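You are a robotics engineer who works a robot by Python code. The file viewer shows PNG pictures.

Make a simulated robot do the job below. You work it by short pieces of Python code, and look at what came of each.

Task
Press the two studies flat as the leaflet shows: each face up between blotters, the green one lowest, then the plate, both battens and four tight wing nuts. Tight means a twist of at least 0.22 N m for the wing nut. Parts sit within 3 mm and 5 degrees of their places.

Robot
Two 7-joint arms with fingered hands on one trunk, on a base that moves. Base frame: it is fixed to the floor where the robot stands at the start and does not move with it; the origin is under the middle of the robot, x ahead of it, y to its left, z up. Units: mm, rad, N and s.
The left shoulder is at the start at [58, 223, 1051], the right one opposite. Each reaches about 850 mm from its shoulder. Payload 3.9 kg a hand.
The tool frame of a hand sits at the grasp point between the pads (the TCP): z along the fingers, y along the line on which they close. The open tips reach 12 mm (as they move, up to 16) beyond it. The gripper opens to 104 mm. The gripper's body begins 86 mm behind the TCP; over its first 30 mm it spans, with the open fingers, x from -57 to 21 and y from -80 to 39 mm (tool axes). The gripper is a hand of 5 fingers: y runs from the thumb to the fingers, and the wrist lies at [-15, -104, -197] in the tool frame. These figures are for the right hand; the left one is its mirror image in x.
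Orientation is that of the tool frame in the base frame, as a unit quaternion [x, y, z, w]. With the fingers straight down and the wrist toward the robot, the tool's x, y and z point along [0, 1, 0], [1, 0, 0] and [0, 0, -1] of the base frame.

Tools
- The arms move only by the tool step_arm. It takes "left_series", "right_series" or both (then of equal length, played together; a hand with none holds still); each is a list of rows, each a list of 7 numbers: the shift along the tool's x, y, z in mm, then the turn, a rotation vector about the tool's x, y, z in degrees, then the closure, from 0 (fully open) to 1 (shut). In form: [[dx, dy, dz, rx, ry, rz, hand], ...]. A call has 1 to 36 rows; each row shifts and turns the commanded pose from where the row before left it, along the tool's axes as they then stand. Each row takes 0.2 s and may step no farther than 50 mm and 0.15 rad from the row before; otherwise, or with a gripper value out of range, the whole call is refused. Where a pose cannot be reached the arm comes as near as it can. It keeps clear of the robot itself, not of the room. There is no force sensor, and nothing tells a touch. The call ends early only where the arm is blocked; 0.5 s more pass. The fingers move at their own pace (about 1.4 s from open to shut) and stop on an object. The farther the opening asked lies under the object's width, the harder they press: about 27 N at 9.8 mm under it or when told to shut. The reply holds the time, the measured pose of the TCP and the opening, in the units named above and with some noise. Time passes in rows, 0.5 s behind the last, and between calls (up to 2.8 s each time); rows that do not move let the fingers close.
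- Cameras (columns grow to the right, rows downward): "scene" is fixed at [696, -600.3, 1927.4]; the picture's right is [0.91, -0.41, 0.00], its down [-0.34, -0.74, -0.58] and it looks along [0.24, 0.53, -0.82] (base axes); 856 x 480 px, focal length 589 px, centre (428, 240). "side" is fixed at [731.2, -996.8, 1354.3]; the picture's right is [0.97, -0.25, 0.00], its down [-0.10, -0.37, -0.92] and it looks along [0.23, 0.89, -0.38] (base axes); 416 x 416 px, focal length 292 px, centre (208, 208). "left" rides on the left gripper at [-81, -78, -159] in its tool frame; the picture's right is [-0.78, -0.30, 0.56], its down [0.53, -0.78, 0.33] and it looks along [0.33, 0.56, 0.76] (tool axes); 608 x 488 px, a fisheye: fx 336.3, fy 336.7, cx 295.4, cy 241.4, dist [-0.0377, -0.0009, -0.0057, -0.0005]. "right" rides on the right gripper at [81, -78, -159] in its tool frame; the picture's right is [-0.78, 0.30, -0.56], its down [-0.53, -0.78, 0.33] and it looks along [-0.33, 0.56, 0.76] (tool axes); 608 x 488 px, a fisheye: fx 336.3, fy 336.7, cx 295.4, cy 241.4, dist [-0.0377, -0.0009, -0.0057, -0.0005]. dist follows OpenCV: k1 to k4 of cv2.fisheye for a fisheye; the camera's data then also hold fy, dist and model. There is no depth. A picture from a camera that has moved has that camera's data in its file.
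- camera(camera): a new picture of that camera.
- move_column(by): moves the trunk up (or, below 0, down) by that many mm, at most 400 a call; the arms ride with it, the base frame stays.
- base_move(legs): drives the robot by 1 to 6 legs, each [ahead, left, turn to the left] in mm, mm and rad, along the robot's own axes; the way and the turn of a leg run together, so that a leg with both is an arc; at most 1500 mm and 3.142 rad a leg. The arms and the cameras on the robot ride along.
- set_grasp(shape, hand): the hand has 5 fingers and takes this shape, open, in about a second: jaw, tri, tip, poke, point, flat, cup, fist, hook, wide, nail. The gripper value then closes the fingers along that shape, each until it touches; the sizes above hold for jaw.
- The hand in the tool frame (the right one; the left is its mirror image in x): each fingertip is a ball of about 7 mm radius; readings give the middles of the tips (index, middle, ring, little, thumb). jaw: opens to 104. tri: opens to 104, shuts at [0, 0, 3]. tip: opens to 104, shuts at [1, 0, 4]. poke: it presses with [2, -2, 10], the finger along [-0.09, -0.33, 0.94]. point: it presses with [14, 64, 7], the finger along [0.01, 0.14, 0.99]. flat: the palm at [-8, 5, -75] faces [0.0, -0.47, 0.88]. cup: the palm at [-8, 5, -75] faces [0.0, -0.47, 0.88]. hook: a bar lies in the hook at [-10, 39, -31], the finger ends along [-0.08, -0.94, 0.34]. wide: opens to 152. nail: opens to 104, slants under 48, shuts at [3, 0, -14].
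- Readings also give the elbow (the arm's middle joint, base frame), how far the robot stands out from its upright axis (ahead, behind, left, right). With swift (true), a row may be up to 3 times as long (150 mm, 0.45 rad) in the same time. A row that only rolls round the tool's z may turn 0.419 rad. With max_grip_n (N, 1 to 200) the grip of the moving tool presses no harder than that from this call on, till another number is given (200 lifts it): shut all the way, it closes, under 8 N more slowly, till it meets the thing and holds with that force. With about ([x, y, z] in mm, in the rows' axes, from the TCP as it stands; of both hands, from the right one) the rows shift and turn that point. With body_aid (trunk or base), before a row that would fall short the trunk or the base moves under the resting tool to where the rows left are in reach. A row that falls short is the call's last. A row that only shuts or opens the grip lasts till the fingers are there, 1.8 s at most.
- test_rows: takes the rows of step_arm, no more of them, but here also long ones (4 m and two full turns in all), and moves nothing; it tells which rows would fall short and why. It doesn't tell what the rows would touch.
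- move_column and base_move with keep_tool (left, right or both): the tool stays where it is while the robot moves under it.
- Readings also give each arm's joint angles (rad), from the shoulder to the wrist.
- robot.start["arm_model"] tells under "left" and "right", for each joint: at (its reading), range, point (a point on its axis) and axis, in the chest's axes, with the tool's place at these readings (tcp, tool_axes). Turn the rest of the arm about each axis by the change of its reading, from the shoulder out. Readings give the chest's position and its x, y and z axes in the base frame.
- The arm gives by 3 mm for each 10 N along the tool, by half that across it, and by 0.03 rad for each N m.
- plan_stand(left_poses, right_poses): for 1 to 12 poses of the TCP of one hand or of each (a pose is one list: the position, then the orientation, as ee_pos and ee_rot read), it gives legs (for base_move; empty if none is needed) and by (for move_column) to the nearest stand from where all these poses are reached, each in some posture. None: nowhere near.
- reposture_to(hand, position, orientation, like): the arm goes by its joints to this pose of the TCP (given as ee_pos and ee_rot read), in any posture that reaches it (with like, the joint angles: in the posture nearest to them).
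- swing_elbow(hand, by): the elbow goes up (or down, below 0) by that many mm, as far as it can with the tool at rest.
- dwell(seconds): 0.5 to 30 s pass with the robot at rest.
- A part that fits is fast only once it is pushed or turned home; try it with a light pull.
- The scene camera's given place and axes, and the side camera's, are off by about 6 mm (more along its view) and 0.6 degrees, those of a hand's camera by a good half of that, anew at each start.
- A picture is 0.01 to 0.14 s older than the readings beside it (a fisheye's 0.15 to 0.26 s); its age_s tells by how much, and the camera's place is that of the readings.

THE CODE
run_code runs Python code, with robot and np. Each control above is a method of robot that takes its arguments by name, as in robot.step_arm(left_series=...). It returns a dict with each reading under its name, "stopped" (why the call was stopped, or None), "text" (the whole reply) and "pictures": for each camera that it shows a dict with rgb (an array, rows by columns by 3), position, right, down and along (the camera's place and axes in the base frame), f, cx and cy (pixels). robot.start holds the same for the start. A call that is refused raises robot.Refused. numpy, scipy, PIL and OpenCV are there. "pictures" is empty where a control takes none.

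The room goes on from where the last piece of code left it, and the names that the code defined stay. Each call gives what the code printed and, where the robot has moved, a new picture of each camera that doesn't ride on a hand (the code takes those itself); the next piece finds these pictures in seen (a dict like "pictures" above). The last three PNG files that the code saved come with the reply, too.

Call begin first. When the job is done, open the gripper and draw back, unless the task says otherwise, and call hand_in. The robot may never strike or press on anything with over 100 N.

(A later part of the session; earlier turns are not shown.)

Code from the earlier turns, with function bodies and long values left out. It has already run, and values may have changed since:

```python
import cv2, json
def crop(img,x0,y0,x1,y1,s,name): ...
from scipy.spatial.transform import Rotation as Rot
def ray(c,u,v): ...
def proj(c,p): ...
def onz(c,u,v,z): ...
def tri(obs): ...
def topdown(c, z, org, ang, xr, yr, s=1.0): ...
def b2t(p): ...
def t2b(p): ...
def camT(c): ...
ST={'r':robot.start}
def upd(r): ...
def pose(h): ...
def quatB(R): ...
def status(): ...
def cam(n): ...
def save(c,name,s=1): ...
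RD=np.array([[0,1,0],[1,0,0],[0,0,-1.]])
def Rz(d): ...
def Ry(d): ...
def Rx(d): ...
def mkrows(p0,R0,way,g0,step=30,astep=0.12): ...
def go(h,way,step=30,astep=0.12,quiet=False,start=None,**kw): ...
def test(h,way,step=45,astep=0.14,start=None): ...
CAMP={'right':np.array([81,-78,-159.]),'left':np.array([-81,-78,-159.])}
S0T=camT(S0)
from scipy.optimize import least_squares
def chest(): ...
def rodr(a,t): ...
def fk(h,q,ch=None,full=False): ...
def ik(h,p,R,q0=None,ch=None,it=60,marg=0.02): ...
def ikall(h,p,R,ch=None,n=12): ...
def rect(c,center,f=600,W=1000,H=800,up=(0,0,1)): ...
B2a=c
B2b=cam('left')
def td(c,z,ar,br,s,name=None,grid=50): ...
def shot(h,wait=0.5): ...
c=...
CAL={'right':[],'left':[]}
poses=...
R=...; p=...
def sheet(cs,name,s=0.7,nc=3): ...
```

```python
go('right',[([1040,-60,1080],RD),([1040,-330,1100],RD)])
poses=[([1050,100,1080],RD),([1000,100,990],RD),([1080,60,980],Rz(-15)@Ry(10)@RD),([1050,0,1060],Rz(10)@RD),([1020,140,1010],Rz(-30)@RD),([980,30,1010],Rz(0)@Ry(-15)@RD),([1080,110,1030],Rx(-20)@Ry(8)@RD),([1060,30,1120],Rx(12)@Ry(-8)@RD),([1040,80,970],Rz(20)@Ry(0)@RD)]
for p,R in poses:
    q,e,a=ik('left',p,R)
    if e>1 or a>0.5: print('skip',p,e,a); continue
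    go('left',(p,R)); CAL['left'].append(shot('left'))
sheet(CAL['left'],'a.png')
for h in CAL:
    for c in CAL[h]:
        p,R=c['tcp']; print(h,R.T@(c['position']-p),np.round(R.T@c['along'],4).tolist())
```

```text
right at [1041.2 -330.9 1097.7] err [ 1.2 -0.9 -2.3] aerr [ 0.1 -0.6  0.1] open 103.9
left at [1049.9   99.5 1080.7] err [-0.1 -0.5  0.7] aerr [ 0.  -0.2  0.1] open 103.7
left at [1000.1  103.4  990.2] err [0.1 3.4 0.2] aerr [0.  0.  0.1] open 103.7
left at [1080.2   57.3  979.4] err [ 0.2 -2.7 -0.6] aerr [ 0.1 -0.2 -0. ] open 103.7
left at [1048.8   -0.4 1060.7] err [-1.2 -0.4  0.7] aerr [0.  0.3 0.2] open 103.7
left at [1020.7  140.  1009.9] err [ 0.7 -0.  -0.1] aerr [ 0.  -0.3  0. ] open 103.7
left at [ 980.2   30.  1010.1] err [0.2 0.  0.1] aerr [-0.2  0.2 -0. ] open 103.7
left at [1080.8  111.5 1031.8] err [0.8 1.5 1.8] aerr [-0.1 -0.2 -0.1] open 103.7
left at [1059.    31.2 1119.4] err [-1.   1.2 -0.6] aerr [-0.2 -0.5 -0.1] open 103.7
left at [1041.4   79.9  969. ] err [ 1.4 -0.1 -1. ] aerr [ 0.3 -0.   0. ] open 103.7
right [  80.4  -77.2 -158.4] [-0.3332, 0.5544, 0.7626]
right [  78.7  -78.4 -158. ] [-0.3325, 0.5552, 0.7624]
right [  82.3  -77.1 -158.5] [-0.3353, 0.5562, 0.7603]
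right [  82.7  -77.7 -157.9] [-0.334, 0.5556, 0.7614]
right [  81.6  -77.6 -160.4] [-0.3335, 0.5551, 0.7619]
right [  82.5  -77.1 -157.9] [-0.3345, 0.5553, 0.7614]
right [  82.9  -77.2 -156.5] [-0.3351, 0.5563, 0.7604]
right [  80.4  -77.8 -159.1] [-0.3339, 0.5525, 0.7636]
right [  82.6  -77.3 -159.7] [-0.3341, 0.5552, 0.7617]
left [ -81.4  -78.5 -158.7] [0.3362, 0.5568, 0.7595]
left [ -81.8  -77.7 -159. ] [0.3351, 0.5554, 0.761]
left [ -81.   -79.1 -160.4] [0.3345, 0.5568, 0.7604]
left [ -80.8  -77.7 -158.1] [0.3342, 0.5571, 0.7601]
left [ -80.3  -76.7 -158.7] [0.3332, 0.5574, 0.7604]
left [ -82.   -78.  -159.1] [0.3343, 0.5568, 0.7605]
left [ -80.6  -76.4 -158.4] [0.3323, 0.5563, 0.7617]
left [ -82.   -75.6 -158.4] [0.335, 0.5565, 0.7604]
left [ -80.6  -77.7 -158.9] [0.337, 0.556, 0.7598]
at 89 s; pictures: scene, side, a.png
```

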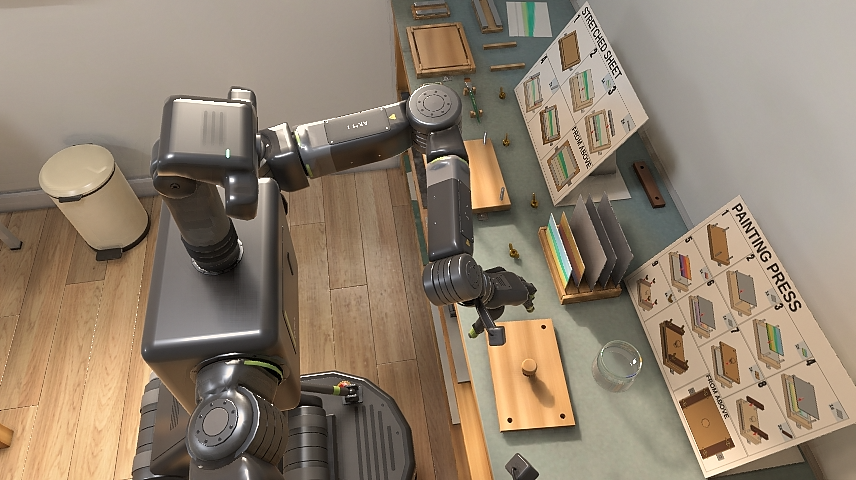

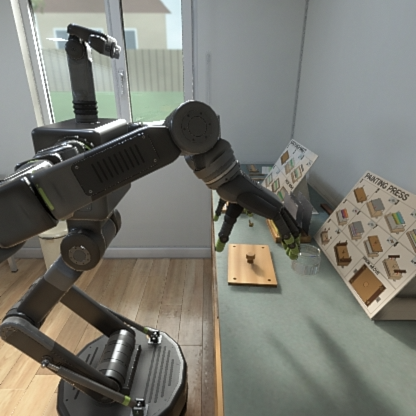

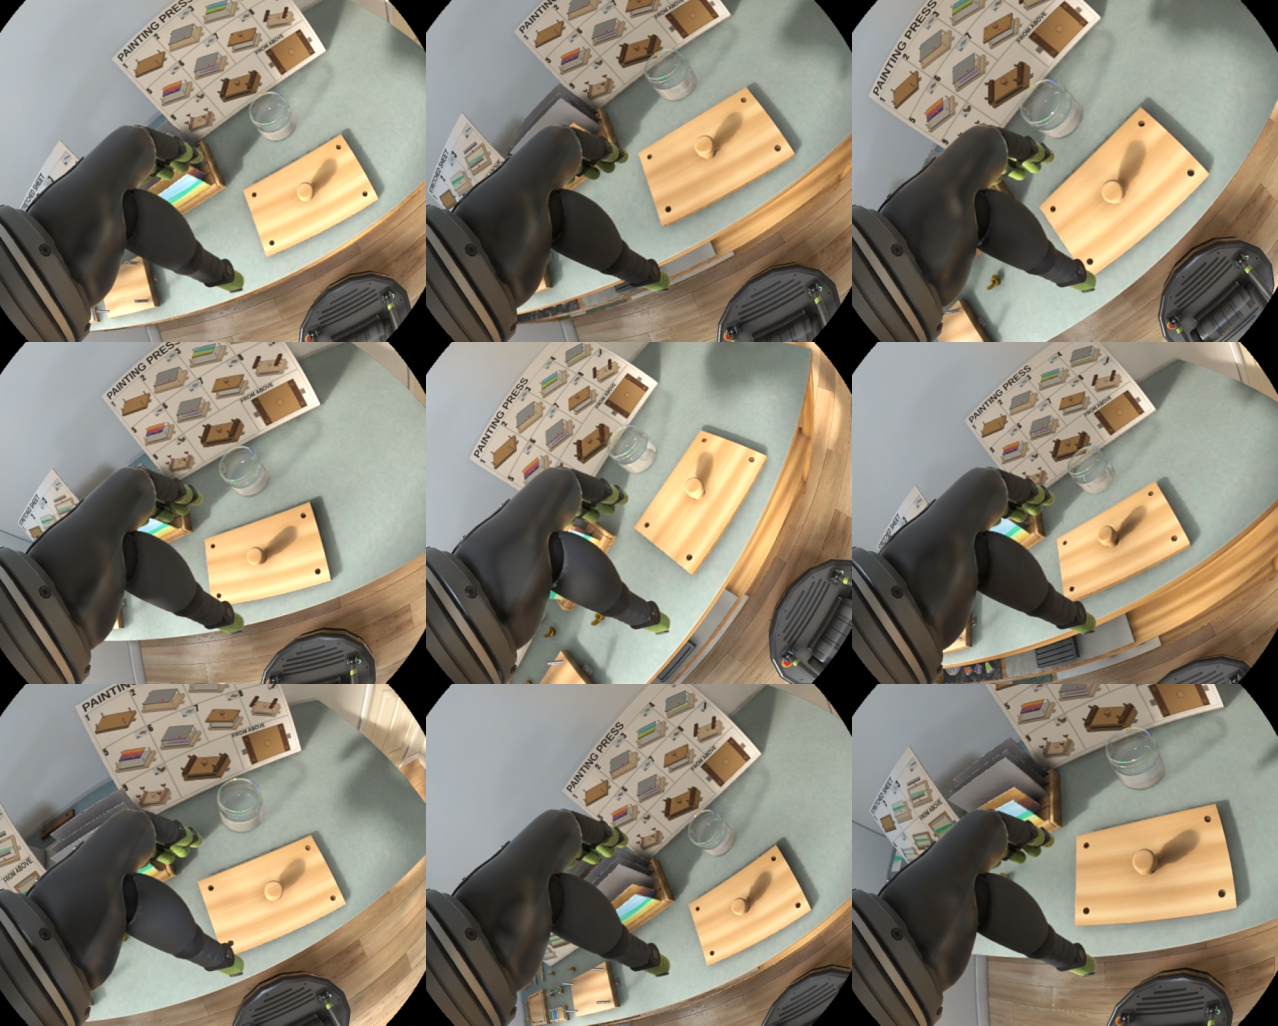

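```python
def darkblob(c,p,rad=12,s=4,thr=0.5):
    im=topdown(c,p[2],(0,0),0,(p[0]-rad,p[0]+rad),(p[1]-rad,p[1]+rad),s).astype(float)
    g=im[...,0]; bg=np.percentile(g,70); lo=g.min()
    m=(g<lo+(bg-lo)*thr).astype(np.uint8)
    n,lab,st,ce=cv2.connectedComponentsWithStats(m)
    best=None
    for i in range(1,n):
        x,y,w,hh,A=st[i]
        if x==0 or y==0 or x+w>=m.shape[1] or y+hh>=m.shape[0] or A<10*s*s: continue
        d=np.hypot(*(ce[i]-rad*s))
        if best is None or d<best[0]: best=(d,i)
    if best is None: return None
    i=best[1]
    return np.array([p[0]+rad-ce[i][1]/s,p[1]+rad-ce[i][0]/s,p[2]]),2*np.sqrt(st[i][4]/np.pi)/s
H0=[onz(S0T,u,v,838) for u,v in [(495.5,330),(543.5,327),(562.5,416),(510,420)]]
print(H0)
OBS=[]
for h in CAL:
    for c in CAL[h]:
        out=[]
        for j,p in enumerate(H0):
            b=darkblob(c,p,16)
            if b is None: continue
            OBS.append((h,c,j,proj(c,b[0]))); out.append((j,np.round(b[0][:2],1).tolist(),round(b[1],1)))
        print(h,out)
def fixcam(c,x):
    c=dict(c); B=np.array([c['right'],c['down'],c['along']]).T
    c['position']=np.array(c['position'])+B@x[:3]; B2=B@Rot.from_rotvec(x[3:6]*1e-3).as_matrix()
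    c['right'],c['down'],c['along']=B2.T; return c
def res(x):
    r=[]
    for h,c,j,uv in OBS:
        cc=fixcam(c,x[:6] if h=='right' else x[6:12]); r+=list(proj(cc,x[12+3*j:15+3*j])-uv)
    r+=list(x[:12]*np.array([.05,.05,.05,.03,.03,.03]*2))
    return np.array(r)
x0=np.r_[np.zeros(12),np.ravel(H0)]
s=least_squares(res,x0,loss='soft_l1',f_scale=0.3); print(np.round(s.x,2).tolist()); print('rms',np.sqrt(np.mean(s.fun[:-12]**2)))
print(np.round(s.fun[:-12],1).tolist())
H=s.x[12:].reshape(4,3); print([np.linalg.norm(H[i]-H[(i+1)%4]) for i in range(4)])
```

```text
[array([1051.8,  117.1,  838. ]), array([1150.4,  108. ,  838. ]), array([1135.3,  -76.4,  838. ]), array([1036.6,  -68. ,  838. ])]
right [(0, [1048.1, 123.0], np.float64(9.2)), (1, [1146.4, 116.1], np.float64(8.6)), (2, [1133.4, -66.8], np.float64(8.1)), (3, [1034.7, -60.3], np.float64(8.5))]
right [(0, [1045.6, 121.3], np.float64(9.3)), (1, [1143.5, 114.5], np.float64(8.9)), (2, [1131.0, -67.9], np.float64(8.5)), (3, [1032.6, -60.4], np.float64(7.7))]
right [(0, [1050.1, 123.5], np.float64(9.4)), (1, [1148.9, 116.8], np.float64(8.8)), (2, [1136.0, -65.7], np.float64(6.8)), (3, [1036.9, -60.0], np.float64(8.3))]
right []
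right [(0, [1048.7, 120.9], np.float64(9.1)), (1, [1147.6, 114.1], np.float64(8.5)), (2, [1135.3, -69.9], np.float64(8.6)), (3, [1036.1, -63.4], np.float64(9.2))]
right [(0, [1045.0, 127.1], np.float64(8.9)), (3, [1032.3, -55.9], np.float64(8.2))]
right [(0, [1049.2, 122.8], np.float64(9.0)), (1, [1147.6, 115.8], np.float64(8.7)), (2, [1134.6, -67.3], np.float64(8.2)), (3, [1036.4, -61.1], np.float64(9.3))]
right [(0, [1046.2, 126.1], np.float64(8.8)), (1, [1144.6, 119.5], np.float64(7.7)), (3, [1033.1, -58.3], np.float64(8.7))]
right [(0, [1048.3, 127.9], np.float64(9.5))]
left []
left [(0, [1051.9, 128.2], np.float64(8.8))]
left [(0, [1053.4, 127.1], np.float64(9.2)), (3, [1041.1, -57.2], np.float64(8.7))]
left [(0, [1052.2, 126.7], np.float64(8.4)), (2, [1138.9, -64.4], np.float64(8.2)), (3, [1039.9, -58.5], np.float64(8.8))]
left [(0, [1054.4, 127.8], np.float64(8.7))]
left [(0, [1051.0, 126.9], np.float64(8.5)), (3, [1038.3, -57.8], np.float64(8.4))]
left []
left [(0, [1054.2, 126.2], np.float64(9.0)), (2, [1141.1, -64.8], np.float64(8.2)), (3, [1041.7, -58.8], np.float64(9.0))]
left [(0, [1051.8, 127.6], np.float64(9.2))]
[-1.49, -1.88, -1.31, 7.17, 3.22, 6.61, 0.26, -0.62, -0.72, -0.82, 3.6, 9.56, 1053.35, 129.33, 832.88, 1153.35, 121.19, 834.84, 1139.56, -65.03, 833.86, 1039.54, -58.31, 831.7]
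rms 0.6571954722260355
[-0.8, -0.4, -0.2, -0.3, -0.0, 0.1, -0.2, -0.1, -0.8, -1.9, -0.2, -1.5, -0.9, -1.3, -0.3, -1.1, -0.1, 0.1, 0.1, 0.8, 0.4, 1.3, 0.2, 0.1, -0.0, 0.8, -0.1, 0.9, -1.0, 0.1, -0.8, 0.1, 1.0, -0.1, 0.4, 0.4, -0.1, 0.3, -0.1, 0.2, 0.2, 0.0, 0.3, 0.1, 1.1, -0.9, 2.2, -0.4, 1.0, -0.4, 0.7, 0.0, -0.3, -0.1, 0.2, 0.1, -0.0, 0.0, -0.1, -0.4, -0.6, -0.7, -0.2, -0.5, 0.7, 1.9, 0.1, 0.2, -0.1, 0.1, 0.0, 0.3, 0.0, 0.1, 0.2, 0.3, 0.0, -0.9]
[np.float64(100.34358511089594), np.float64(186.72302021594587), np.float64(100.26354570617283), np.float64(188.15259209603175)]
at 89 s; pictures: none, as the robot has not moved
```

```python
X=s.x.copy(); OBS=[]
for h in CAL:
    for c in CAL[h]:
        cc=fixcam(c,X[:6] if h=='right' else X[6:12])
        for j,p in enumerate(H):
            b=darkblob(cc,p,11)
            if b is None or not 7.5<b[1]<10.5: continue
            OBS.append((h,c,j,proj(cc,b[0])))
print(len(OBS))
CB={}
for h in CAL:
    CB[h]=Rot.from_matrix([c['tcp'][1].T@np.array([c['right'],c['down'],c['along']]).T for c in CAL[h]]).mean().as_matrix()
def fromtcp(c,w=1.0):
    c=dict(c);p,R=c['tcp'];h=c['hand']
    c['position']=w*(p+R@CAMP[h])+(1-w)*np.array(c['position'])
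    B=Rot.from_matrix([R@CB[h],np.array([c['right'],c['down'],c['along']]).T]).mean([w+1e-9,1-w+1e-9]).as_matrix()
    c['right'],c['down'],c['along']=B.T; return c
O0=OBS
for w in (0,0.25,0.5,1):
    OBS=[(h,fromtcp(c,w),j,uv) for h,c,j,uv in O0]
    s=least_squares(res,X,loss='soft_l1',f_scale=0.5); print(w,np.round(s.x,2).tolist()); print('rms',np.sqrt(np.mean(s.fun[:-12]**2)))
    H=s.x[12:].reshape(4,3); print([round(np.linalg.norm(H[i]-H[(i+1)%4]),2) for i in range(4)])
OBS=O0
```

```text
69
0 [-2.96, -2.28, 1.02, 5.4, 6.5, 2.94, 0.8, -2.4, 0.78, -4.99, 6.38, 7.73, 1053.48, 128.11, 831.65, 1154.04, 121.21, 831.38, 1140.27, -65.59, 831.81, 1040.05, -59.02, 831.11]
rms 0.6075739237539203
[np.float64(100.79), np.float64(187.31), np.float64(100.44), np.float64(187.61)]
0.25 [-3.05, -3.04, 1.97, 3.3, 5.29, 2.38, 0.61, -1.25, 1.53, -2.62, 7.86, 6.59, 1053.43, 127.91, 831.3, 1153.79, 120.97, 831.08, 1140.07, -65.51, 831.51, 1039.92, -58.86, 830.97]
rms 0.49062124860583173
[np.float64(100.6), np.float64(186.98), np.float64(100.38), np.float64(187.26)]
0.5 [-3.22, -3.76, 2.96, 1.36, 4.16, 1.72, 0.49, -0.16, 2.4, -0.57, 9.24, 5.16, 1053.39, 127.73, 830.84, 1153.58, 120.75, 830.65, 1139.91, -65.39, 831.18, 1039.85, -58.66, 830.86]
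rms 0.40513991164150864
[np.float64(100.43), np.float64(186.65), np.float64(100.29), np.float64(186.88)]
1 [-3.8, -5.22, 5.06, -2.38, 2.37, -0.16, 0.38, 1.81, 4.27, 2.8, 11.55, 2.07, 1053.36, 127.37, 829.91, 1153.26, 120.45, 829.51, 1139.7, -65.04, 830.52, 1039.81, -58.25, 830.68]
rms 0.4082389354424806
[np.float64(100.13), np.float64(185.99), np.float64(100.13), np.float64(186.12)]
at 89 s; pictures: none, as the robot has not moved
```

```python
views=[c for h in CAL for c in CAL[h]]
vid={id(c):i for i,c in enumerate(views)}
def holes(x): 
    return np.array([x[0],x[1],x[2]])+np.array([[-50,93,0],[50,93,0],[50,-93,0],[-50,-93,0]])@Rz(x[3]).T
def fitcal(w):
    vs=[fromtcp(c,w) for c in views]
    def res2(x):
        Hh=holes(x[12:16]); r=[]; cs=[]
        for i,c in enumerate(vs):
            n=x[16+6*i:22+6*i]; p=c['tcp'][0]; dR=Rot.from_rotvec(n[3:]*1e-3).as_matrix()
            cc=dict(c); cc['position']=p+dR@(c['position']-p)+n[:3]
            for k in('right','down','along'): cc[k]=dR@c[k]
            cs.append(fixcam(cc,x[:6] if c['hand']=='right' else x[6:12])); r+=list(n/np.array([.5,.5,.5,1,1,1]))
        for h,c,j,uv in O0: r+=list((proj(cs[vid[id(c)]],Hh[j])-uv)/0.15)
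        r+=list(x[:12]/np.array([3,3,3,6,6,6]*2))
        return np.array(r)
    x0=np.r_[np.zeros(12),1096.5,31,830,-4,np.zeros(6*len(vs))]
    s=least_squares(res2,x0,loss='soft_l1',f_scale=1.5)
    C=np.linalg.inv(s.jac.T@s.jac)
    print(w,'cost',round(s.cost,1),np.round(s.x[:16],2).tolist(),'\n sd',np.round(np.sqrt(np.diag(C))[:16],2).tolist())
    print(' nuis',np.round(s.x[16:].reshape(-1,6).std(0),2).tolist(),'px',np.std(s.fun[6*len(vs):-12])*0.15)
    return s.x
for w in (1,0.5,0.75): XC=fitcal(w)
MNT={'right':XC[:6],'left':XC[6:12]}; PLATE=XC[12:16]
def cal(c): return fixcam(fromtcp(c,0.75),MNT[c['hand']])
ims=[]
for h in('right','left'):
    c=cal(CAL[h][0]); p,R=c['tcp']; im=cv2.resize(np.asarray(c['rgb']),None,fx=4,fy=4,interpolation=cv2.INTER_CUBIC)
    for t in ST['r'][h+'_fingertips']:
        w_=p+R@np.array(t); uv=(proj(c,w_)+.5)*4-.5; rr=7/np.linalg.norm(w_-c['position'])*336*4
        cv2.circle(im,tuple(int(round(x)) for x in uv),int(rr),(255,0,0),1)
    ims.append(im[750:1800,900:1600])
save(np.hstack(ims),'a.png')
```

```text
1 cost 92.6 [-2.65, -3.5, 5.49, 1.12, -0.12, 1.71, 0.05, 0.92, 4.6, 0.73, 12.95, 2.23, 1096.46, 30.77, 830.26, -4.05] 
 sd [0.86, 0.79, 0.77, 1.79, 1.77, 2.07, 0.88, 0.78, 0.75, 1.83, 1.7, 1.99, 0.5, 0.5, 0.83, 0.14]
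 nuis [0.4, 0.44, 0.48, 0.32, 0.35, 0.88] px 0.16755020424594355
0.5 cost 84.3 [-2.14, -3.26, 4.92, 1.59, 0.32, 1.6, -0.24, 0.66, 4.02, 0.47, 12.99, 2.06, 1096.57, 30.65, 830.83, -4.03] 
 sd [0.83, 0.76, 0.73, 1.75, 1.74, 2.06, 0.84, 0.75, 0.72, 1.79, 1.67, 1.97, 0.49, 0.48, 0.78, 0.14]
 nuis [0.26, 0.5, 0.4, 0.37, 0.37, 0.78] px 0.15927899409301535
0.75 cost 85.3 [-2.4, -3.38, 5.22, 1.36, 0.11, 1.62, -0.08, 0.79, 4.3, 0.59, 12.92, 2.12, 1096.51, 30.7, 830.54, -4.04] 
 sd [0.84, 0.77, 0.74, 1.76, 1.75, 2.04, 0.85, 0.76, 0.72, 1.79, 1.67, 1.96, 0.48, 0.48, 0.79, 0.14]
 nuis [0.3, 0.44, 0.41, 0.33, 0.34, 0.81] px 0.16284115669655708
at 89 s; pictures: a.png
```

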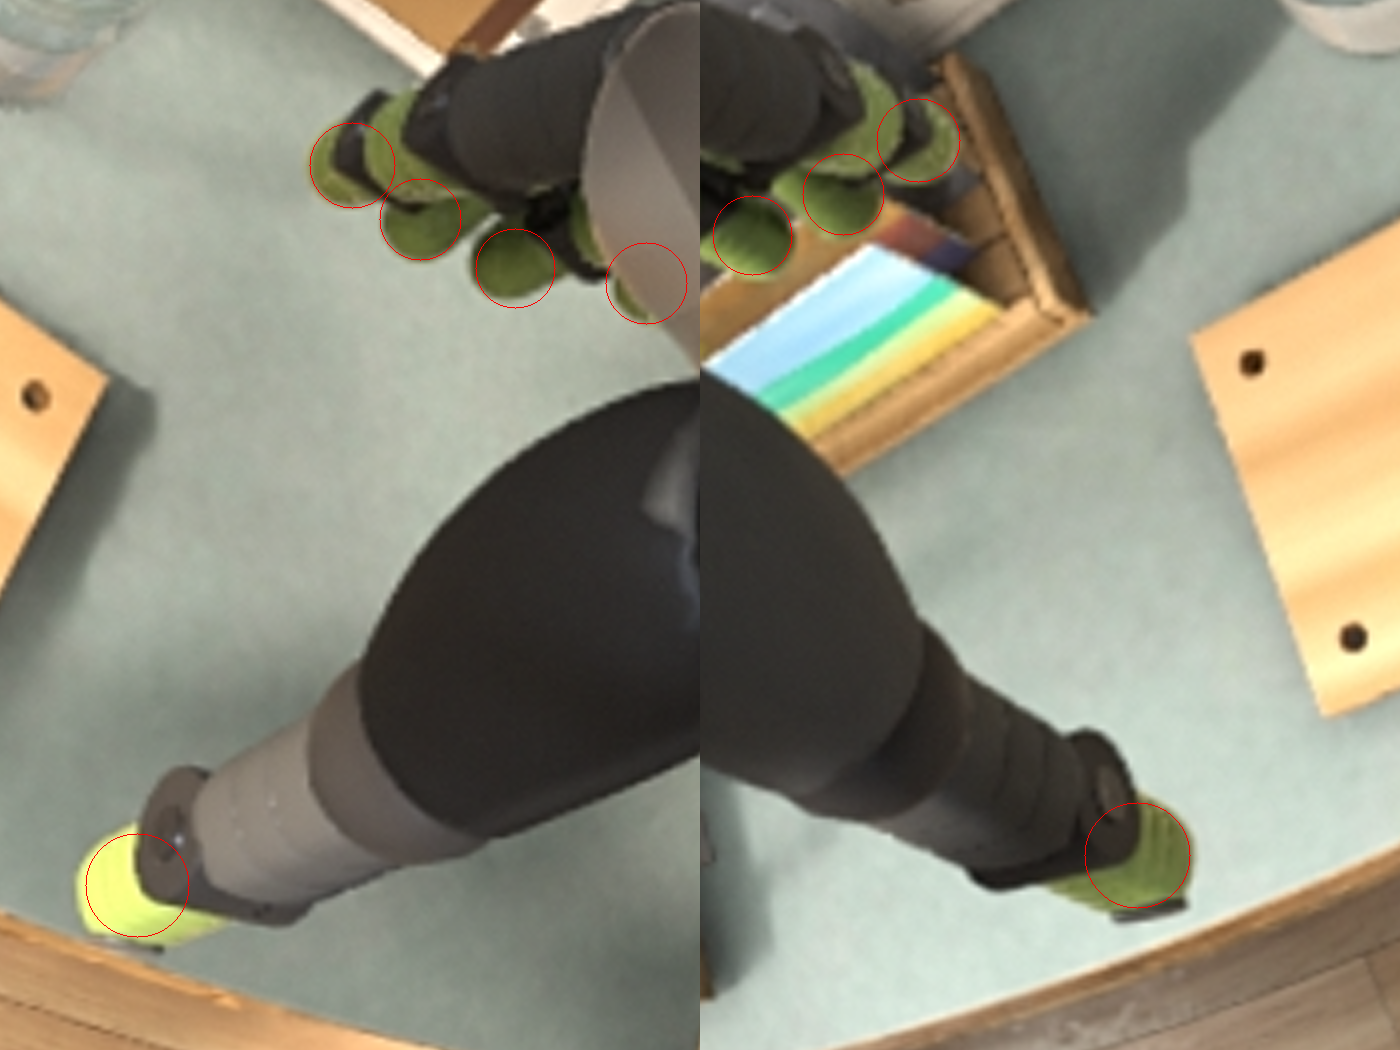

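```python
def look(h,wait=0.5): return cal(shot(h,wait))
go('left',[([1040,100,1080],RD),([1040,330,1100],RD)])
go('right',([1040,-130,1100],RD))
upd(robot.base_move(legs=[[25,330,0.006]])); status()
V=[]
go('left',([1040,620,1000],RD)); V.append(look('left'))
go('right',([1120,250,1010],RD)); V.append(look('right'))
go('left',([1060,760,1080],RD))
go('right',([1030,480,970],RD)); V.append(look('right'))
save(V[0],'a.png',1.6);save(V[1],'b.png',1.6);save(V[2],'c.png',1.6)
```

```text
left at [1038.1  332.3 1102.8] err [-1.9  2.3  2.8] aerr [-0.1  0.1 -0.2] open 103.7
right at [1040.8 -128.6 1098.2] err [ 0.8  1.4 -1.8] aerr [ 0.1 -0.2 -0.1] open 103.9
t 96.7 robotT [635.7 420.3] hd -0.004 chest [ 619.3  420.7 1182.7] pitch 1.9 travel [-298.0, 94.0]
left [1066.2  657.  1100.3] y [1.0, -0.0, -0.001] z [-0.001, -0.002, -1.0] open 103.7 jaw q [1.88, 1.12, -1.47, 2.19, 1.31, -1.48, 1.08] elb [ 814.8  927.6 1230.4]
right [1067.   196.2 1097.8] y [1.0, -0.0, 0.004] z [0.004, 0.002, -1.0] open 103.9 jaw q [1.88, 1.07, -1.47, 2.19, -1.85, 1.48, -2.02] elb [ 824.2  -81.7 1233.1]
left at [1040.3  619.4 1002.5] err [ 0.3 -0.6  2.5] aerr [ 0.  0. -0.] open 103.7
right at [1120.1  248.  1010.5] err [ 0.1 -2.   0.5] aerr [-0.   0.2 -0. ] open 103.9
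left at [1059.   760.2 1078.7] err [-1.   0.2 -1.3] aerr [-0.1  0.1 -0. ] open 103.7
right at [1028.3  478.4  970.2] err [-1.7 -1.6  0.2] aerr [-0.   0.2 -0. ] open 103.9
at 106 s; pictures: scene, side, a.png, b.png, c.png
```

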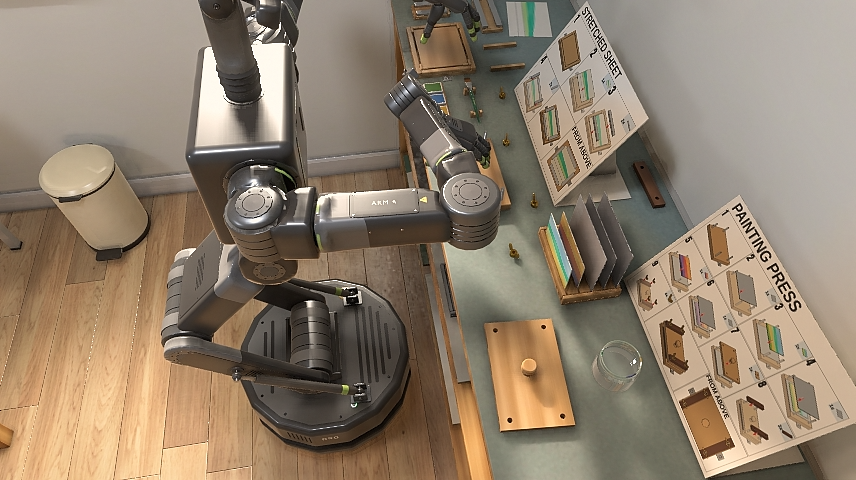

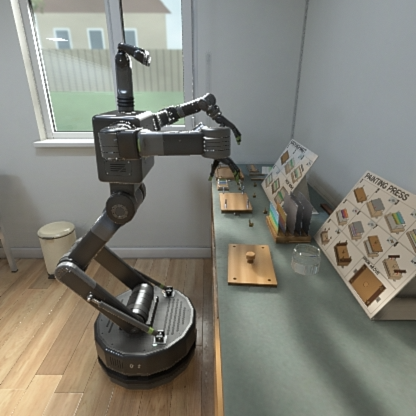

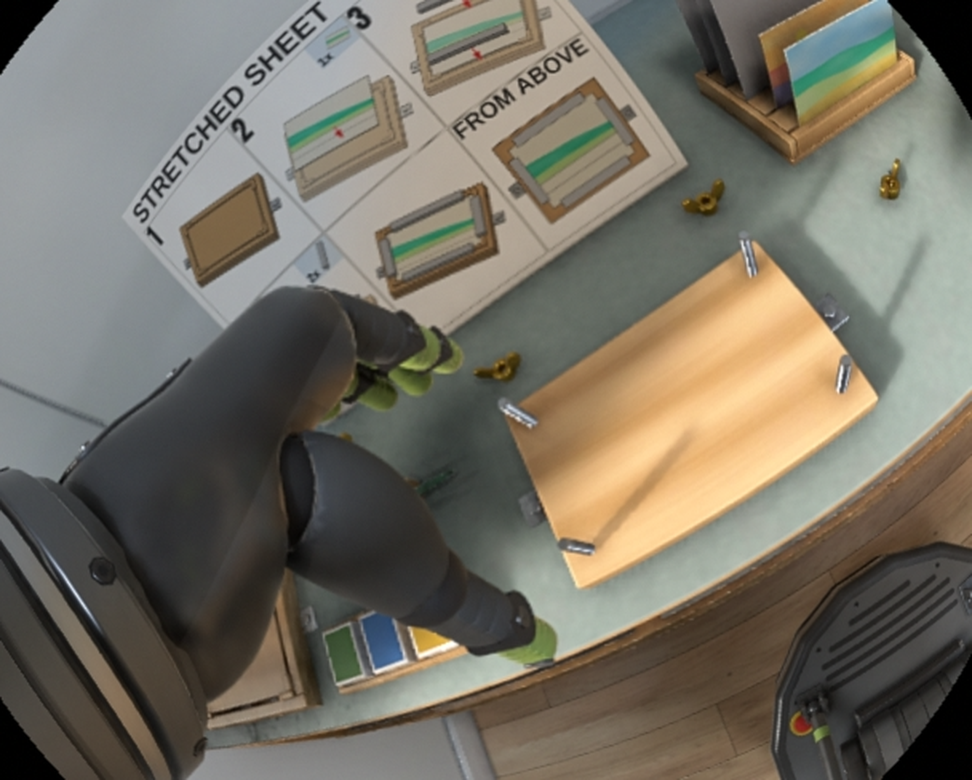

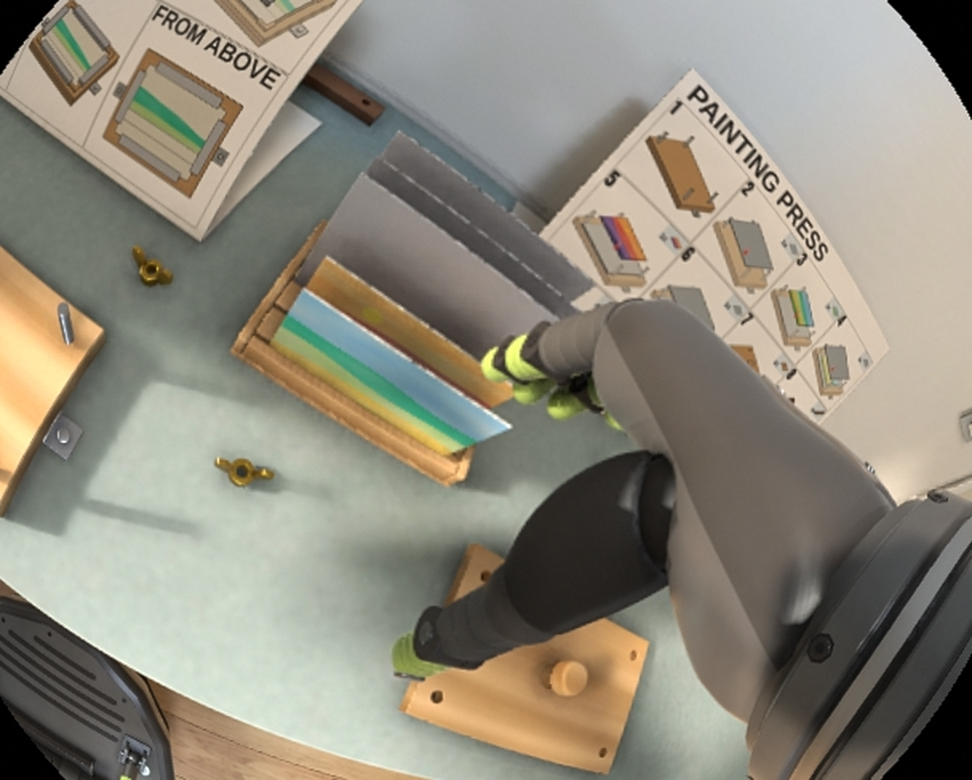

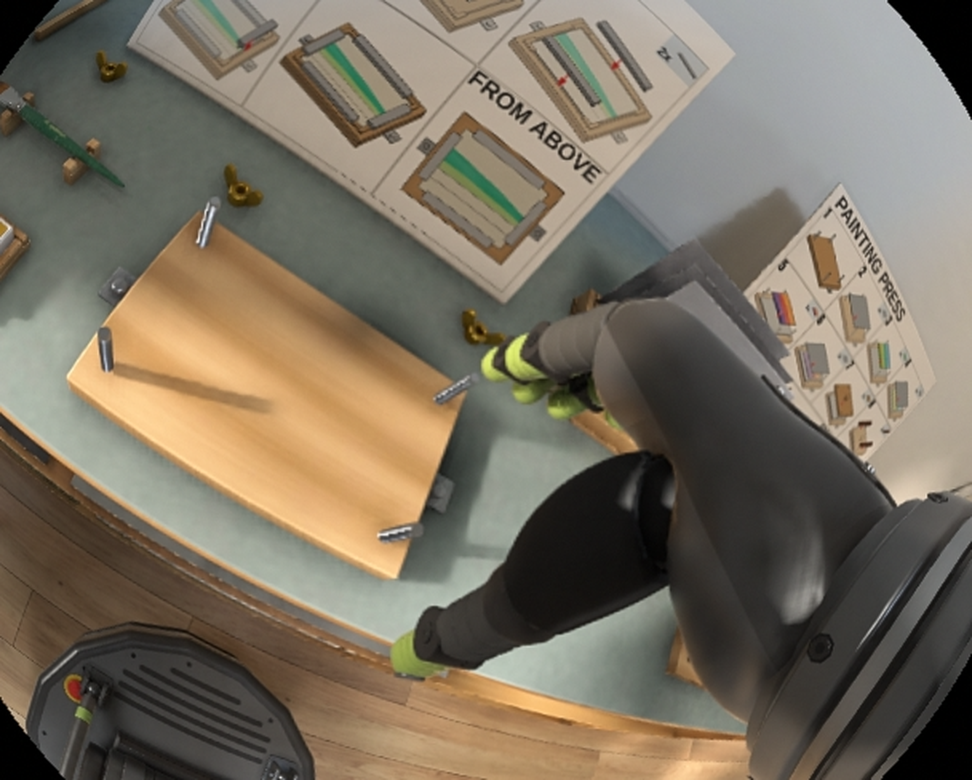

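```python
def px(u,v,s=1.6): return ((u+.5)/s-.5,(v+.5)/s-.5)
def T(*o): 
    p,e=tri([(c,*px(u,v)) for c,u,v in o]); return p,e
A,B,C=V
print('base corners')
print(T((A,756,237),(B,105,331)))
print(T((A,878,399),(C,398,579)))
print(T((A,580,588),(C,67,379)))
print('bolt feet')
print(T((A,753,275),(B,70,341),(C,437,402)))
print(T((A,840,390),(C,380,537)))
print(T((A,592,549),(C,108,369)))
print(T((A,534,423),(C,201,246)))
print('bolt tops')
print(T((A,744,236),(B,63,307),(C,470,380)))
print(T((A,846,359),(C,418,530)))
print(T((A,562,544),(C,104,331)))
print(T((A,502,403),(C,214,203)))
print('nuts')
print(T((A,706,201),(B,151,270),(C,481,332)))
print(T((A,890,184),(B,241,472)))
print(T((A,501,369),(C,241,191)))
print('leaflet corner',T((A,689,164),(B,201,240),(C,503,303)))
print('rack corner top',T((A,793,146),(B,231,350)))
print('green TL',T((A,785,49),(B,305,289)))
print('orange TL',T((A,760,34),(B,327,257)))
print('blot1 TL',T((B,364,174),(C,696,281)))
print('blot2 TL',T((B,378,157),(C,697,262)))
print('blot3 TL',T((B,399,131),(C,696,239)))
save(np.vstack([td(x,838,(1000,1260),(400,700),2) for x in (A,C)]),'a.png')
```

```text
base corners
(array([1158.7,  437.8,  840.2]), [1.0, 1.0])
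(array([1016.6,  445.5,  857.6]), [0.1, 0.1])
(array([1017.6,  655.9,  843.1]), [0.4, 0.4])
bolt feet
(array([1139.9,  456. ,  834.7]), [1.2, 0.5, 0.9])
(array([1039. ,  457.4,  838.6]), [0.3, 0.3])
(array([1037.7,  640.2,  838.3]), [0.6, 0.6])
(array([1139.3,  643.3,  833.4]), [0.9, 0.9])
bolt tops
(array([1140.5,  456.6,  878.2]), [1.2, 0.3, 1.3])
(array([1040.4,  455.1,  880.6]), [0.7, 0.7])
(array([1036. ,  638.4,  891. ]), [0.3, 0.3])
(array([1140.5,  643.6,  877. ]), [1.0, 1.0])
nuts
(array([1218.5,  442.9,  828.8]), [1.2, 0.6, 0.9])
(array([1135.9,  312.1,  828.6]), [0.9, 0.9])
(array([1194. ,  649.5,  833.8]), [1.0, 1.0])
leaflet corner (array([1266.1,  429.8,  822. ]), [0.9, 0.2, 0.8])
rack corner top (array([1199.3,  359.4,  844.8]), [3.5, 3.5])
green TL (array([1215.4,  337.7,  921.9]), [0.9, 0.9])
orange TL (array([1241.3,  338. ,  922.8]), [0.8, 0.8])
blot1 TL (array([1275. ,  349. ,  959.7]), [0.3, 0.3])
blot2 TL (array([1294.8,  349.8,  960.9]), [1.6, 1.6])
blot3 TL (array([1326.2,  350.6,  961.2]), [0.7, 0.7])
at 106 s; pictures: a.png
```

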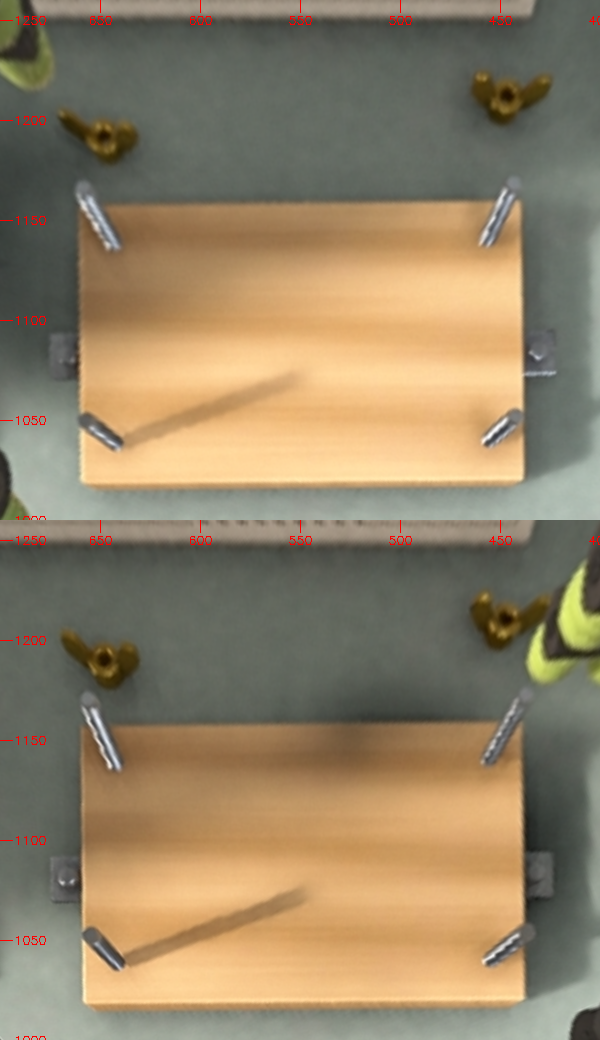

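```python
W=[]
go('right',[([1060,300,1010],RD),([1130,150,1010],Ry(-10)@RD)]); W.append(look('right'))
go('right',([1230,170,1050],RD)); W.append(look('right'))
go('right',([1130,0,960],Rz(45)@Ry(-15)@RD)); W.append(look('right'))
save(W[0],'a.png',1.6);save(W[1],'b.png',1.6);save(W[2],'c.png',1.6)
```

```text
right at [1129.1  150.6 1013.3] err [-0.9  0.6  3.3] aerr [-0.1 -0.3 -0.1] open 103.9
right at [1231.4  172.  1047.3] err [ 1.4  2.  -2.7] aerr [-0.1  0.1  0.1] open 103.9
right at [1180.    85.3 1003.1] err [50.  85.3 43.1] aerr [ -2.8   6.9 -22.7] open 103.9
at 114 s; pictures: scene, side, a.png, b.png, c.png
```

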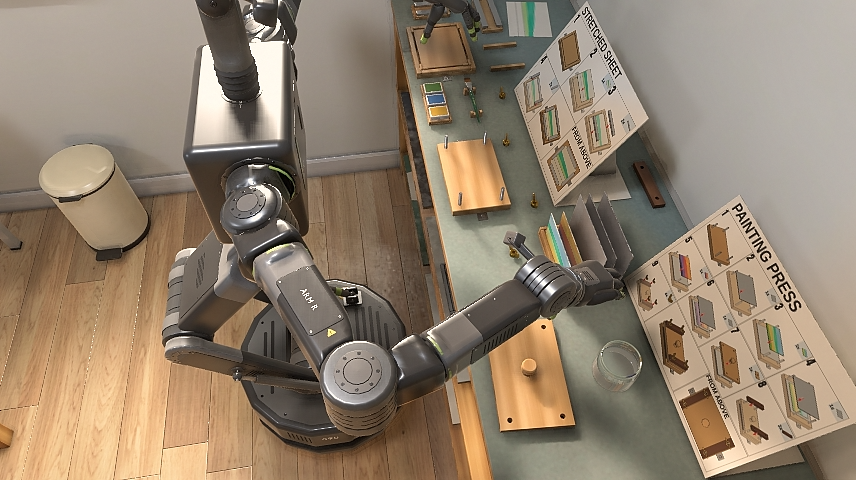

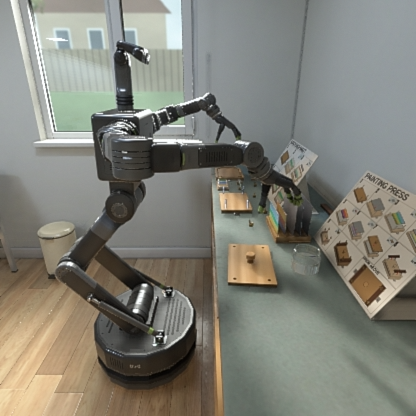

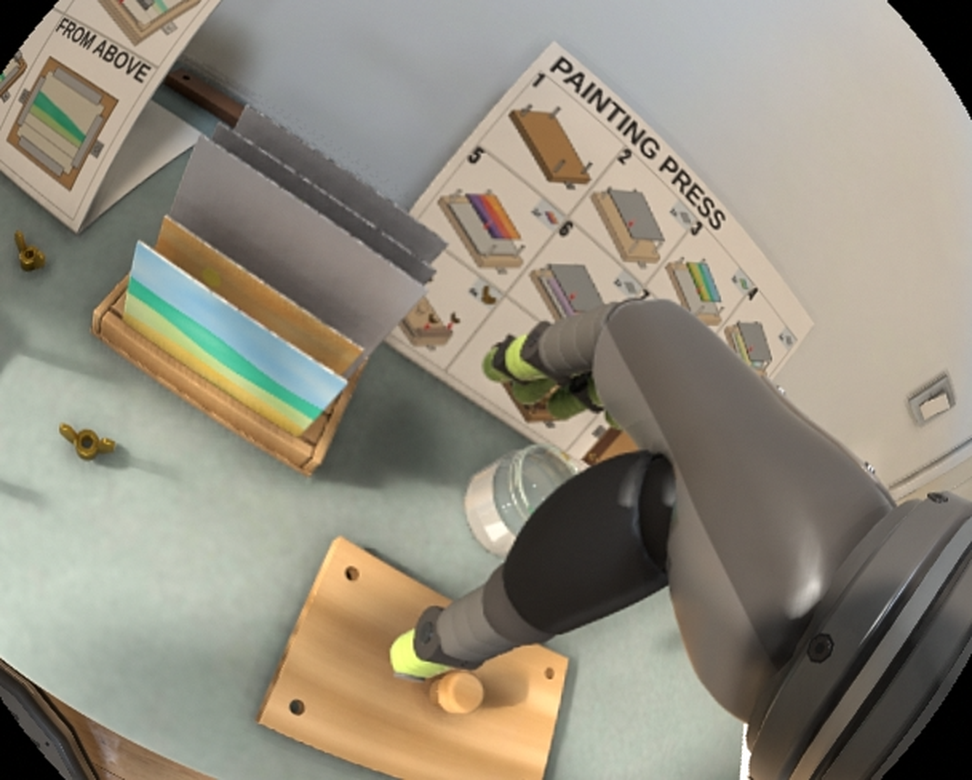

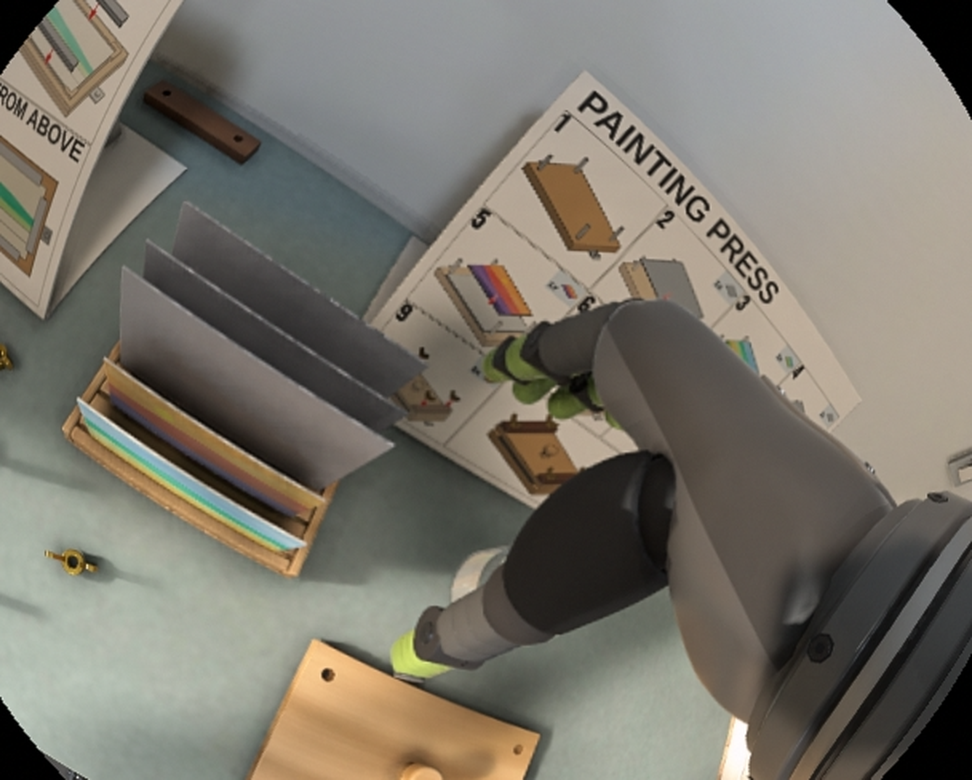

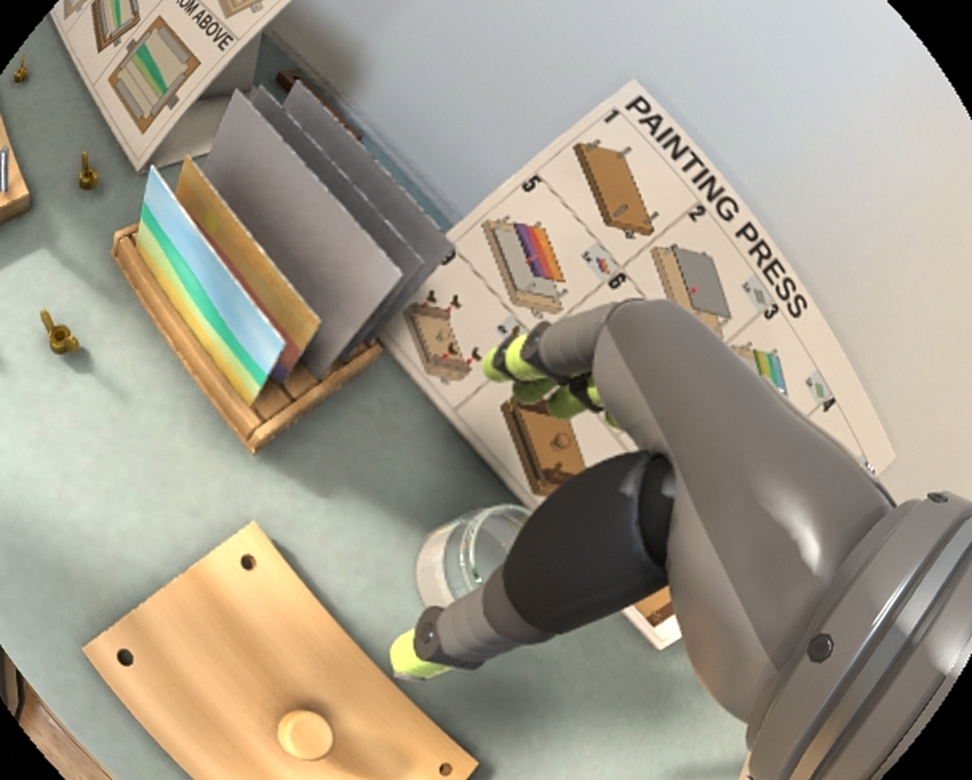

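```python
D,E,F=W
print('green TL',T((A,785,49),(B,305,289),(D,139,240),(E,77,398),(F,152,165)))
print('green TR',T((B,512,426),(D,347,381),(E,305,545),(F,286,343)))
print('green slot L',T((A,798,127),(D,123,321),(F,138,249)))
print('green slot R',T((D,300,436),(F,252,404),(B,451,455)))
print('orange TL',T((A,760,34),(B,327,257),(D,166,216),(E,105,358),(F,187,156)))
print('orange TR',T((D,363,351),(E,325,499),(F,320,322)))
print('b1 TL',T((B,364,174),(D,203,135),(E,123,266),(F,237,88)))
print('b1 TR',T((D,425,288),(E,393,445),(F,402,274)))
print('b2 TL',T((B,378,157),(D,219,123),(E,147,240),(F,257,85)))
print('b2 TR',T((D,435,270),(E,407,415)))
print('b3 TL',T((B,399,131),(D,245,106),(E,185,202),(F,297,81)))
print('b3 TR',T((D,447,243),(E,426,366),(F,455,246)))
print('rack FR top',T((D,311,470),(E,293,575),(F,251,441)))
print('rack FL top',T((D,94,313),(E,64,428),(F,112,238)))
print('bat hole',onz(E,*px(166,93),832),onz(E,*px(238,138),832))
ims=[rect(c,[1270,265,890],f=1000,W=700,H=600) for c in (A,D,E,F)]
sheet(ims,'a.png',1,2)
status()
```

```text
green TL (array([1215. ,  337.6,  922.5]), [1.0, 0.8, 0.7, 0.8, 0.3])
green TR (array([1215.4,  191.5,  923.6]), [0.4, 0.3, 0.8, 0.8])
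green slot L (array([1218.7,  338.4,  840. ]), [0.9, 0.9, 0.2])
green slot R (array([1215.5,  190.7,  850.5]), [0.8, 0.5, 0.4])
orange TL (array([1242. ,  337.4,  921.8]), [1.0, 0.8, 0.5, 0.5, 0.5])
orange TR (array([1243.2,  191.4,  922.1]), [0.9, 0.5, 0.5])
b1 TL (array([1273.2,  348.1,  962. ]), [0.9, 1.5, 0.7, 0.5])
b1 TR (array([1275.1,  181.3,  961.5]), [0.9, 0.6, 0.4])
b2 TL (array([1292.3,  348.8,  961.5]), [0.4, 1.0, 0.8, 1.3])
b2 TR (array([1293.2,  181.3,  963.3]), [0.4, 0.4])
b3 TL (array([1328.1,  349.9,  959.2]), [0.6, 0.3, 1.0, 0.5])
b3 TR (array([1328. ,  181.4,  961.6]), [0.2, 0.8, 0.7])
rack FR top (array([1206.5,  172.4,  836.4]), [1.7, 2.7, 2.2])
rack FL top (array([1207.3,  358.4,  839.9]), [1.5, 0.8, 2.1])
bat hole [1508.7  509.   832. ] [1510.8  409.9  832. ]
t 114.4 robotT [635.7 420.3] hd -0.004 chest [ 619.6  420.6 1184.1] pitch 1.9 travel [-298.0, 94.0]
left [1059.3  758.1 1080.2] y [1.0, -0.0, -0.001] z [-0.001, -0.002, -1.0] open 103.7 jaw q [1.8, 1.41, -1.45, 2.15, 1.33, -1.35, 0.76] elb [ 731.8  963.1 1199.5]
right [1180.2   85.9 1003.2] y [0.919, 0.371, 0.133] z [0.113, 0.075, -0.991] open 103.9 jaw q [1.77, 1.21, -1.78, 1.7, -1.59, 0.74, -3.01] elb [ 789.3 -105.8 1200.2]
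at 114 s; pictures: a.png
```

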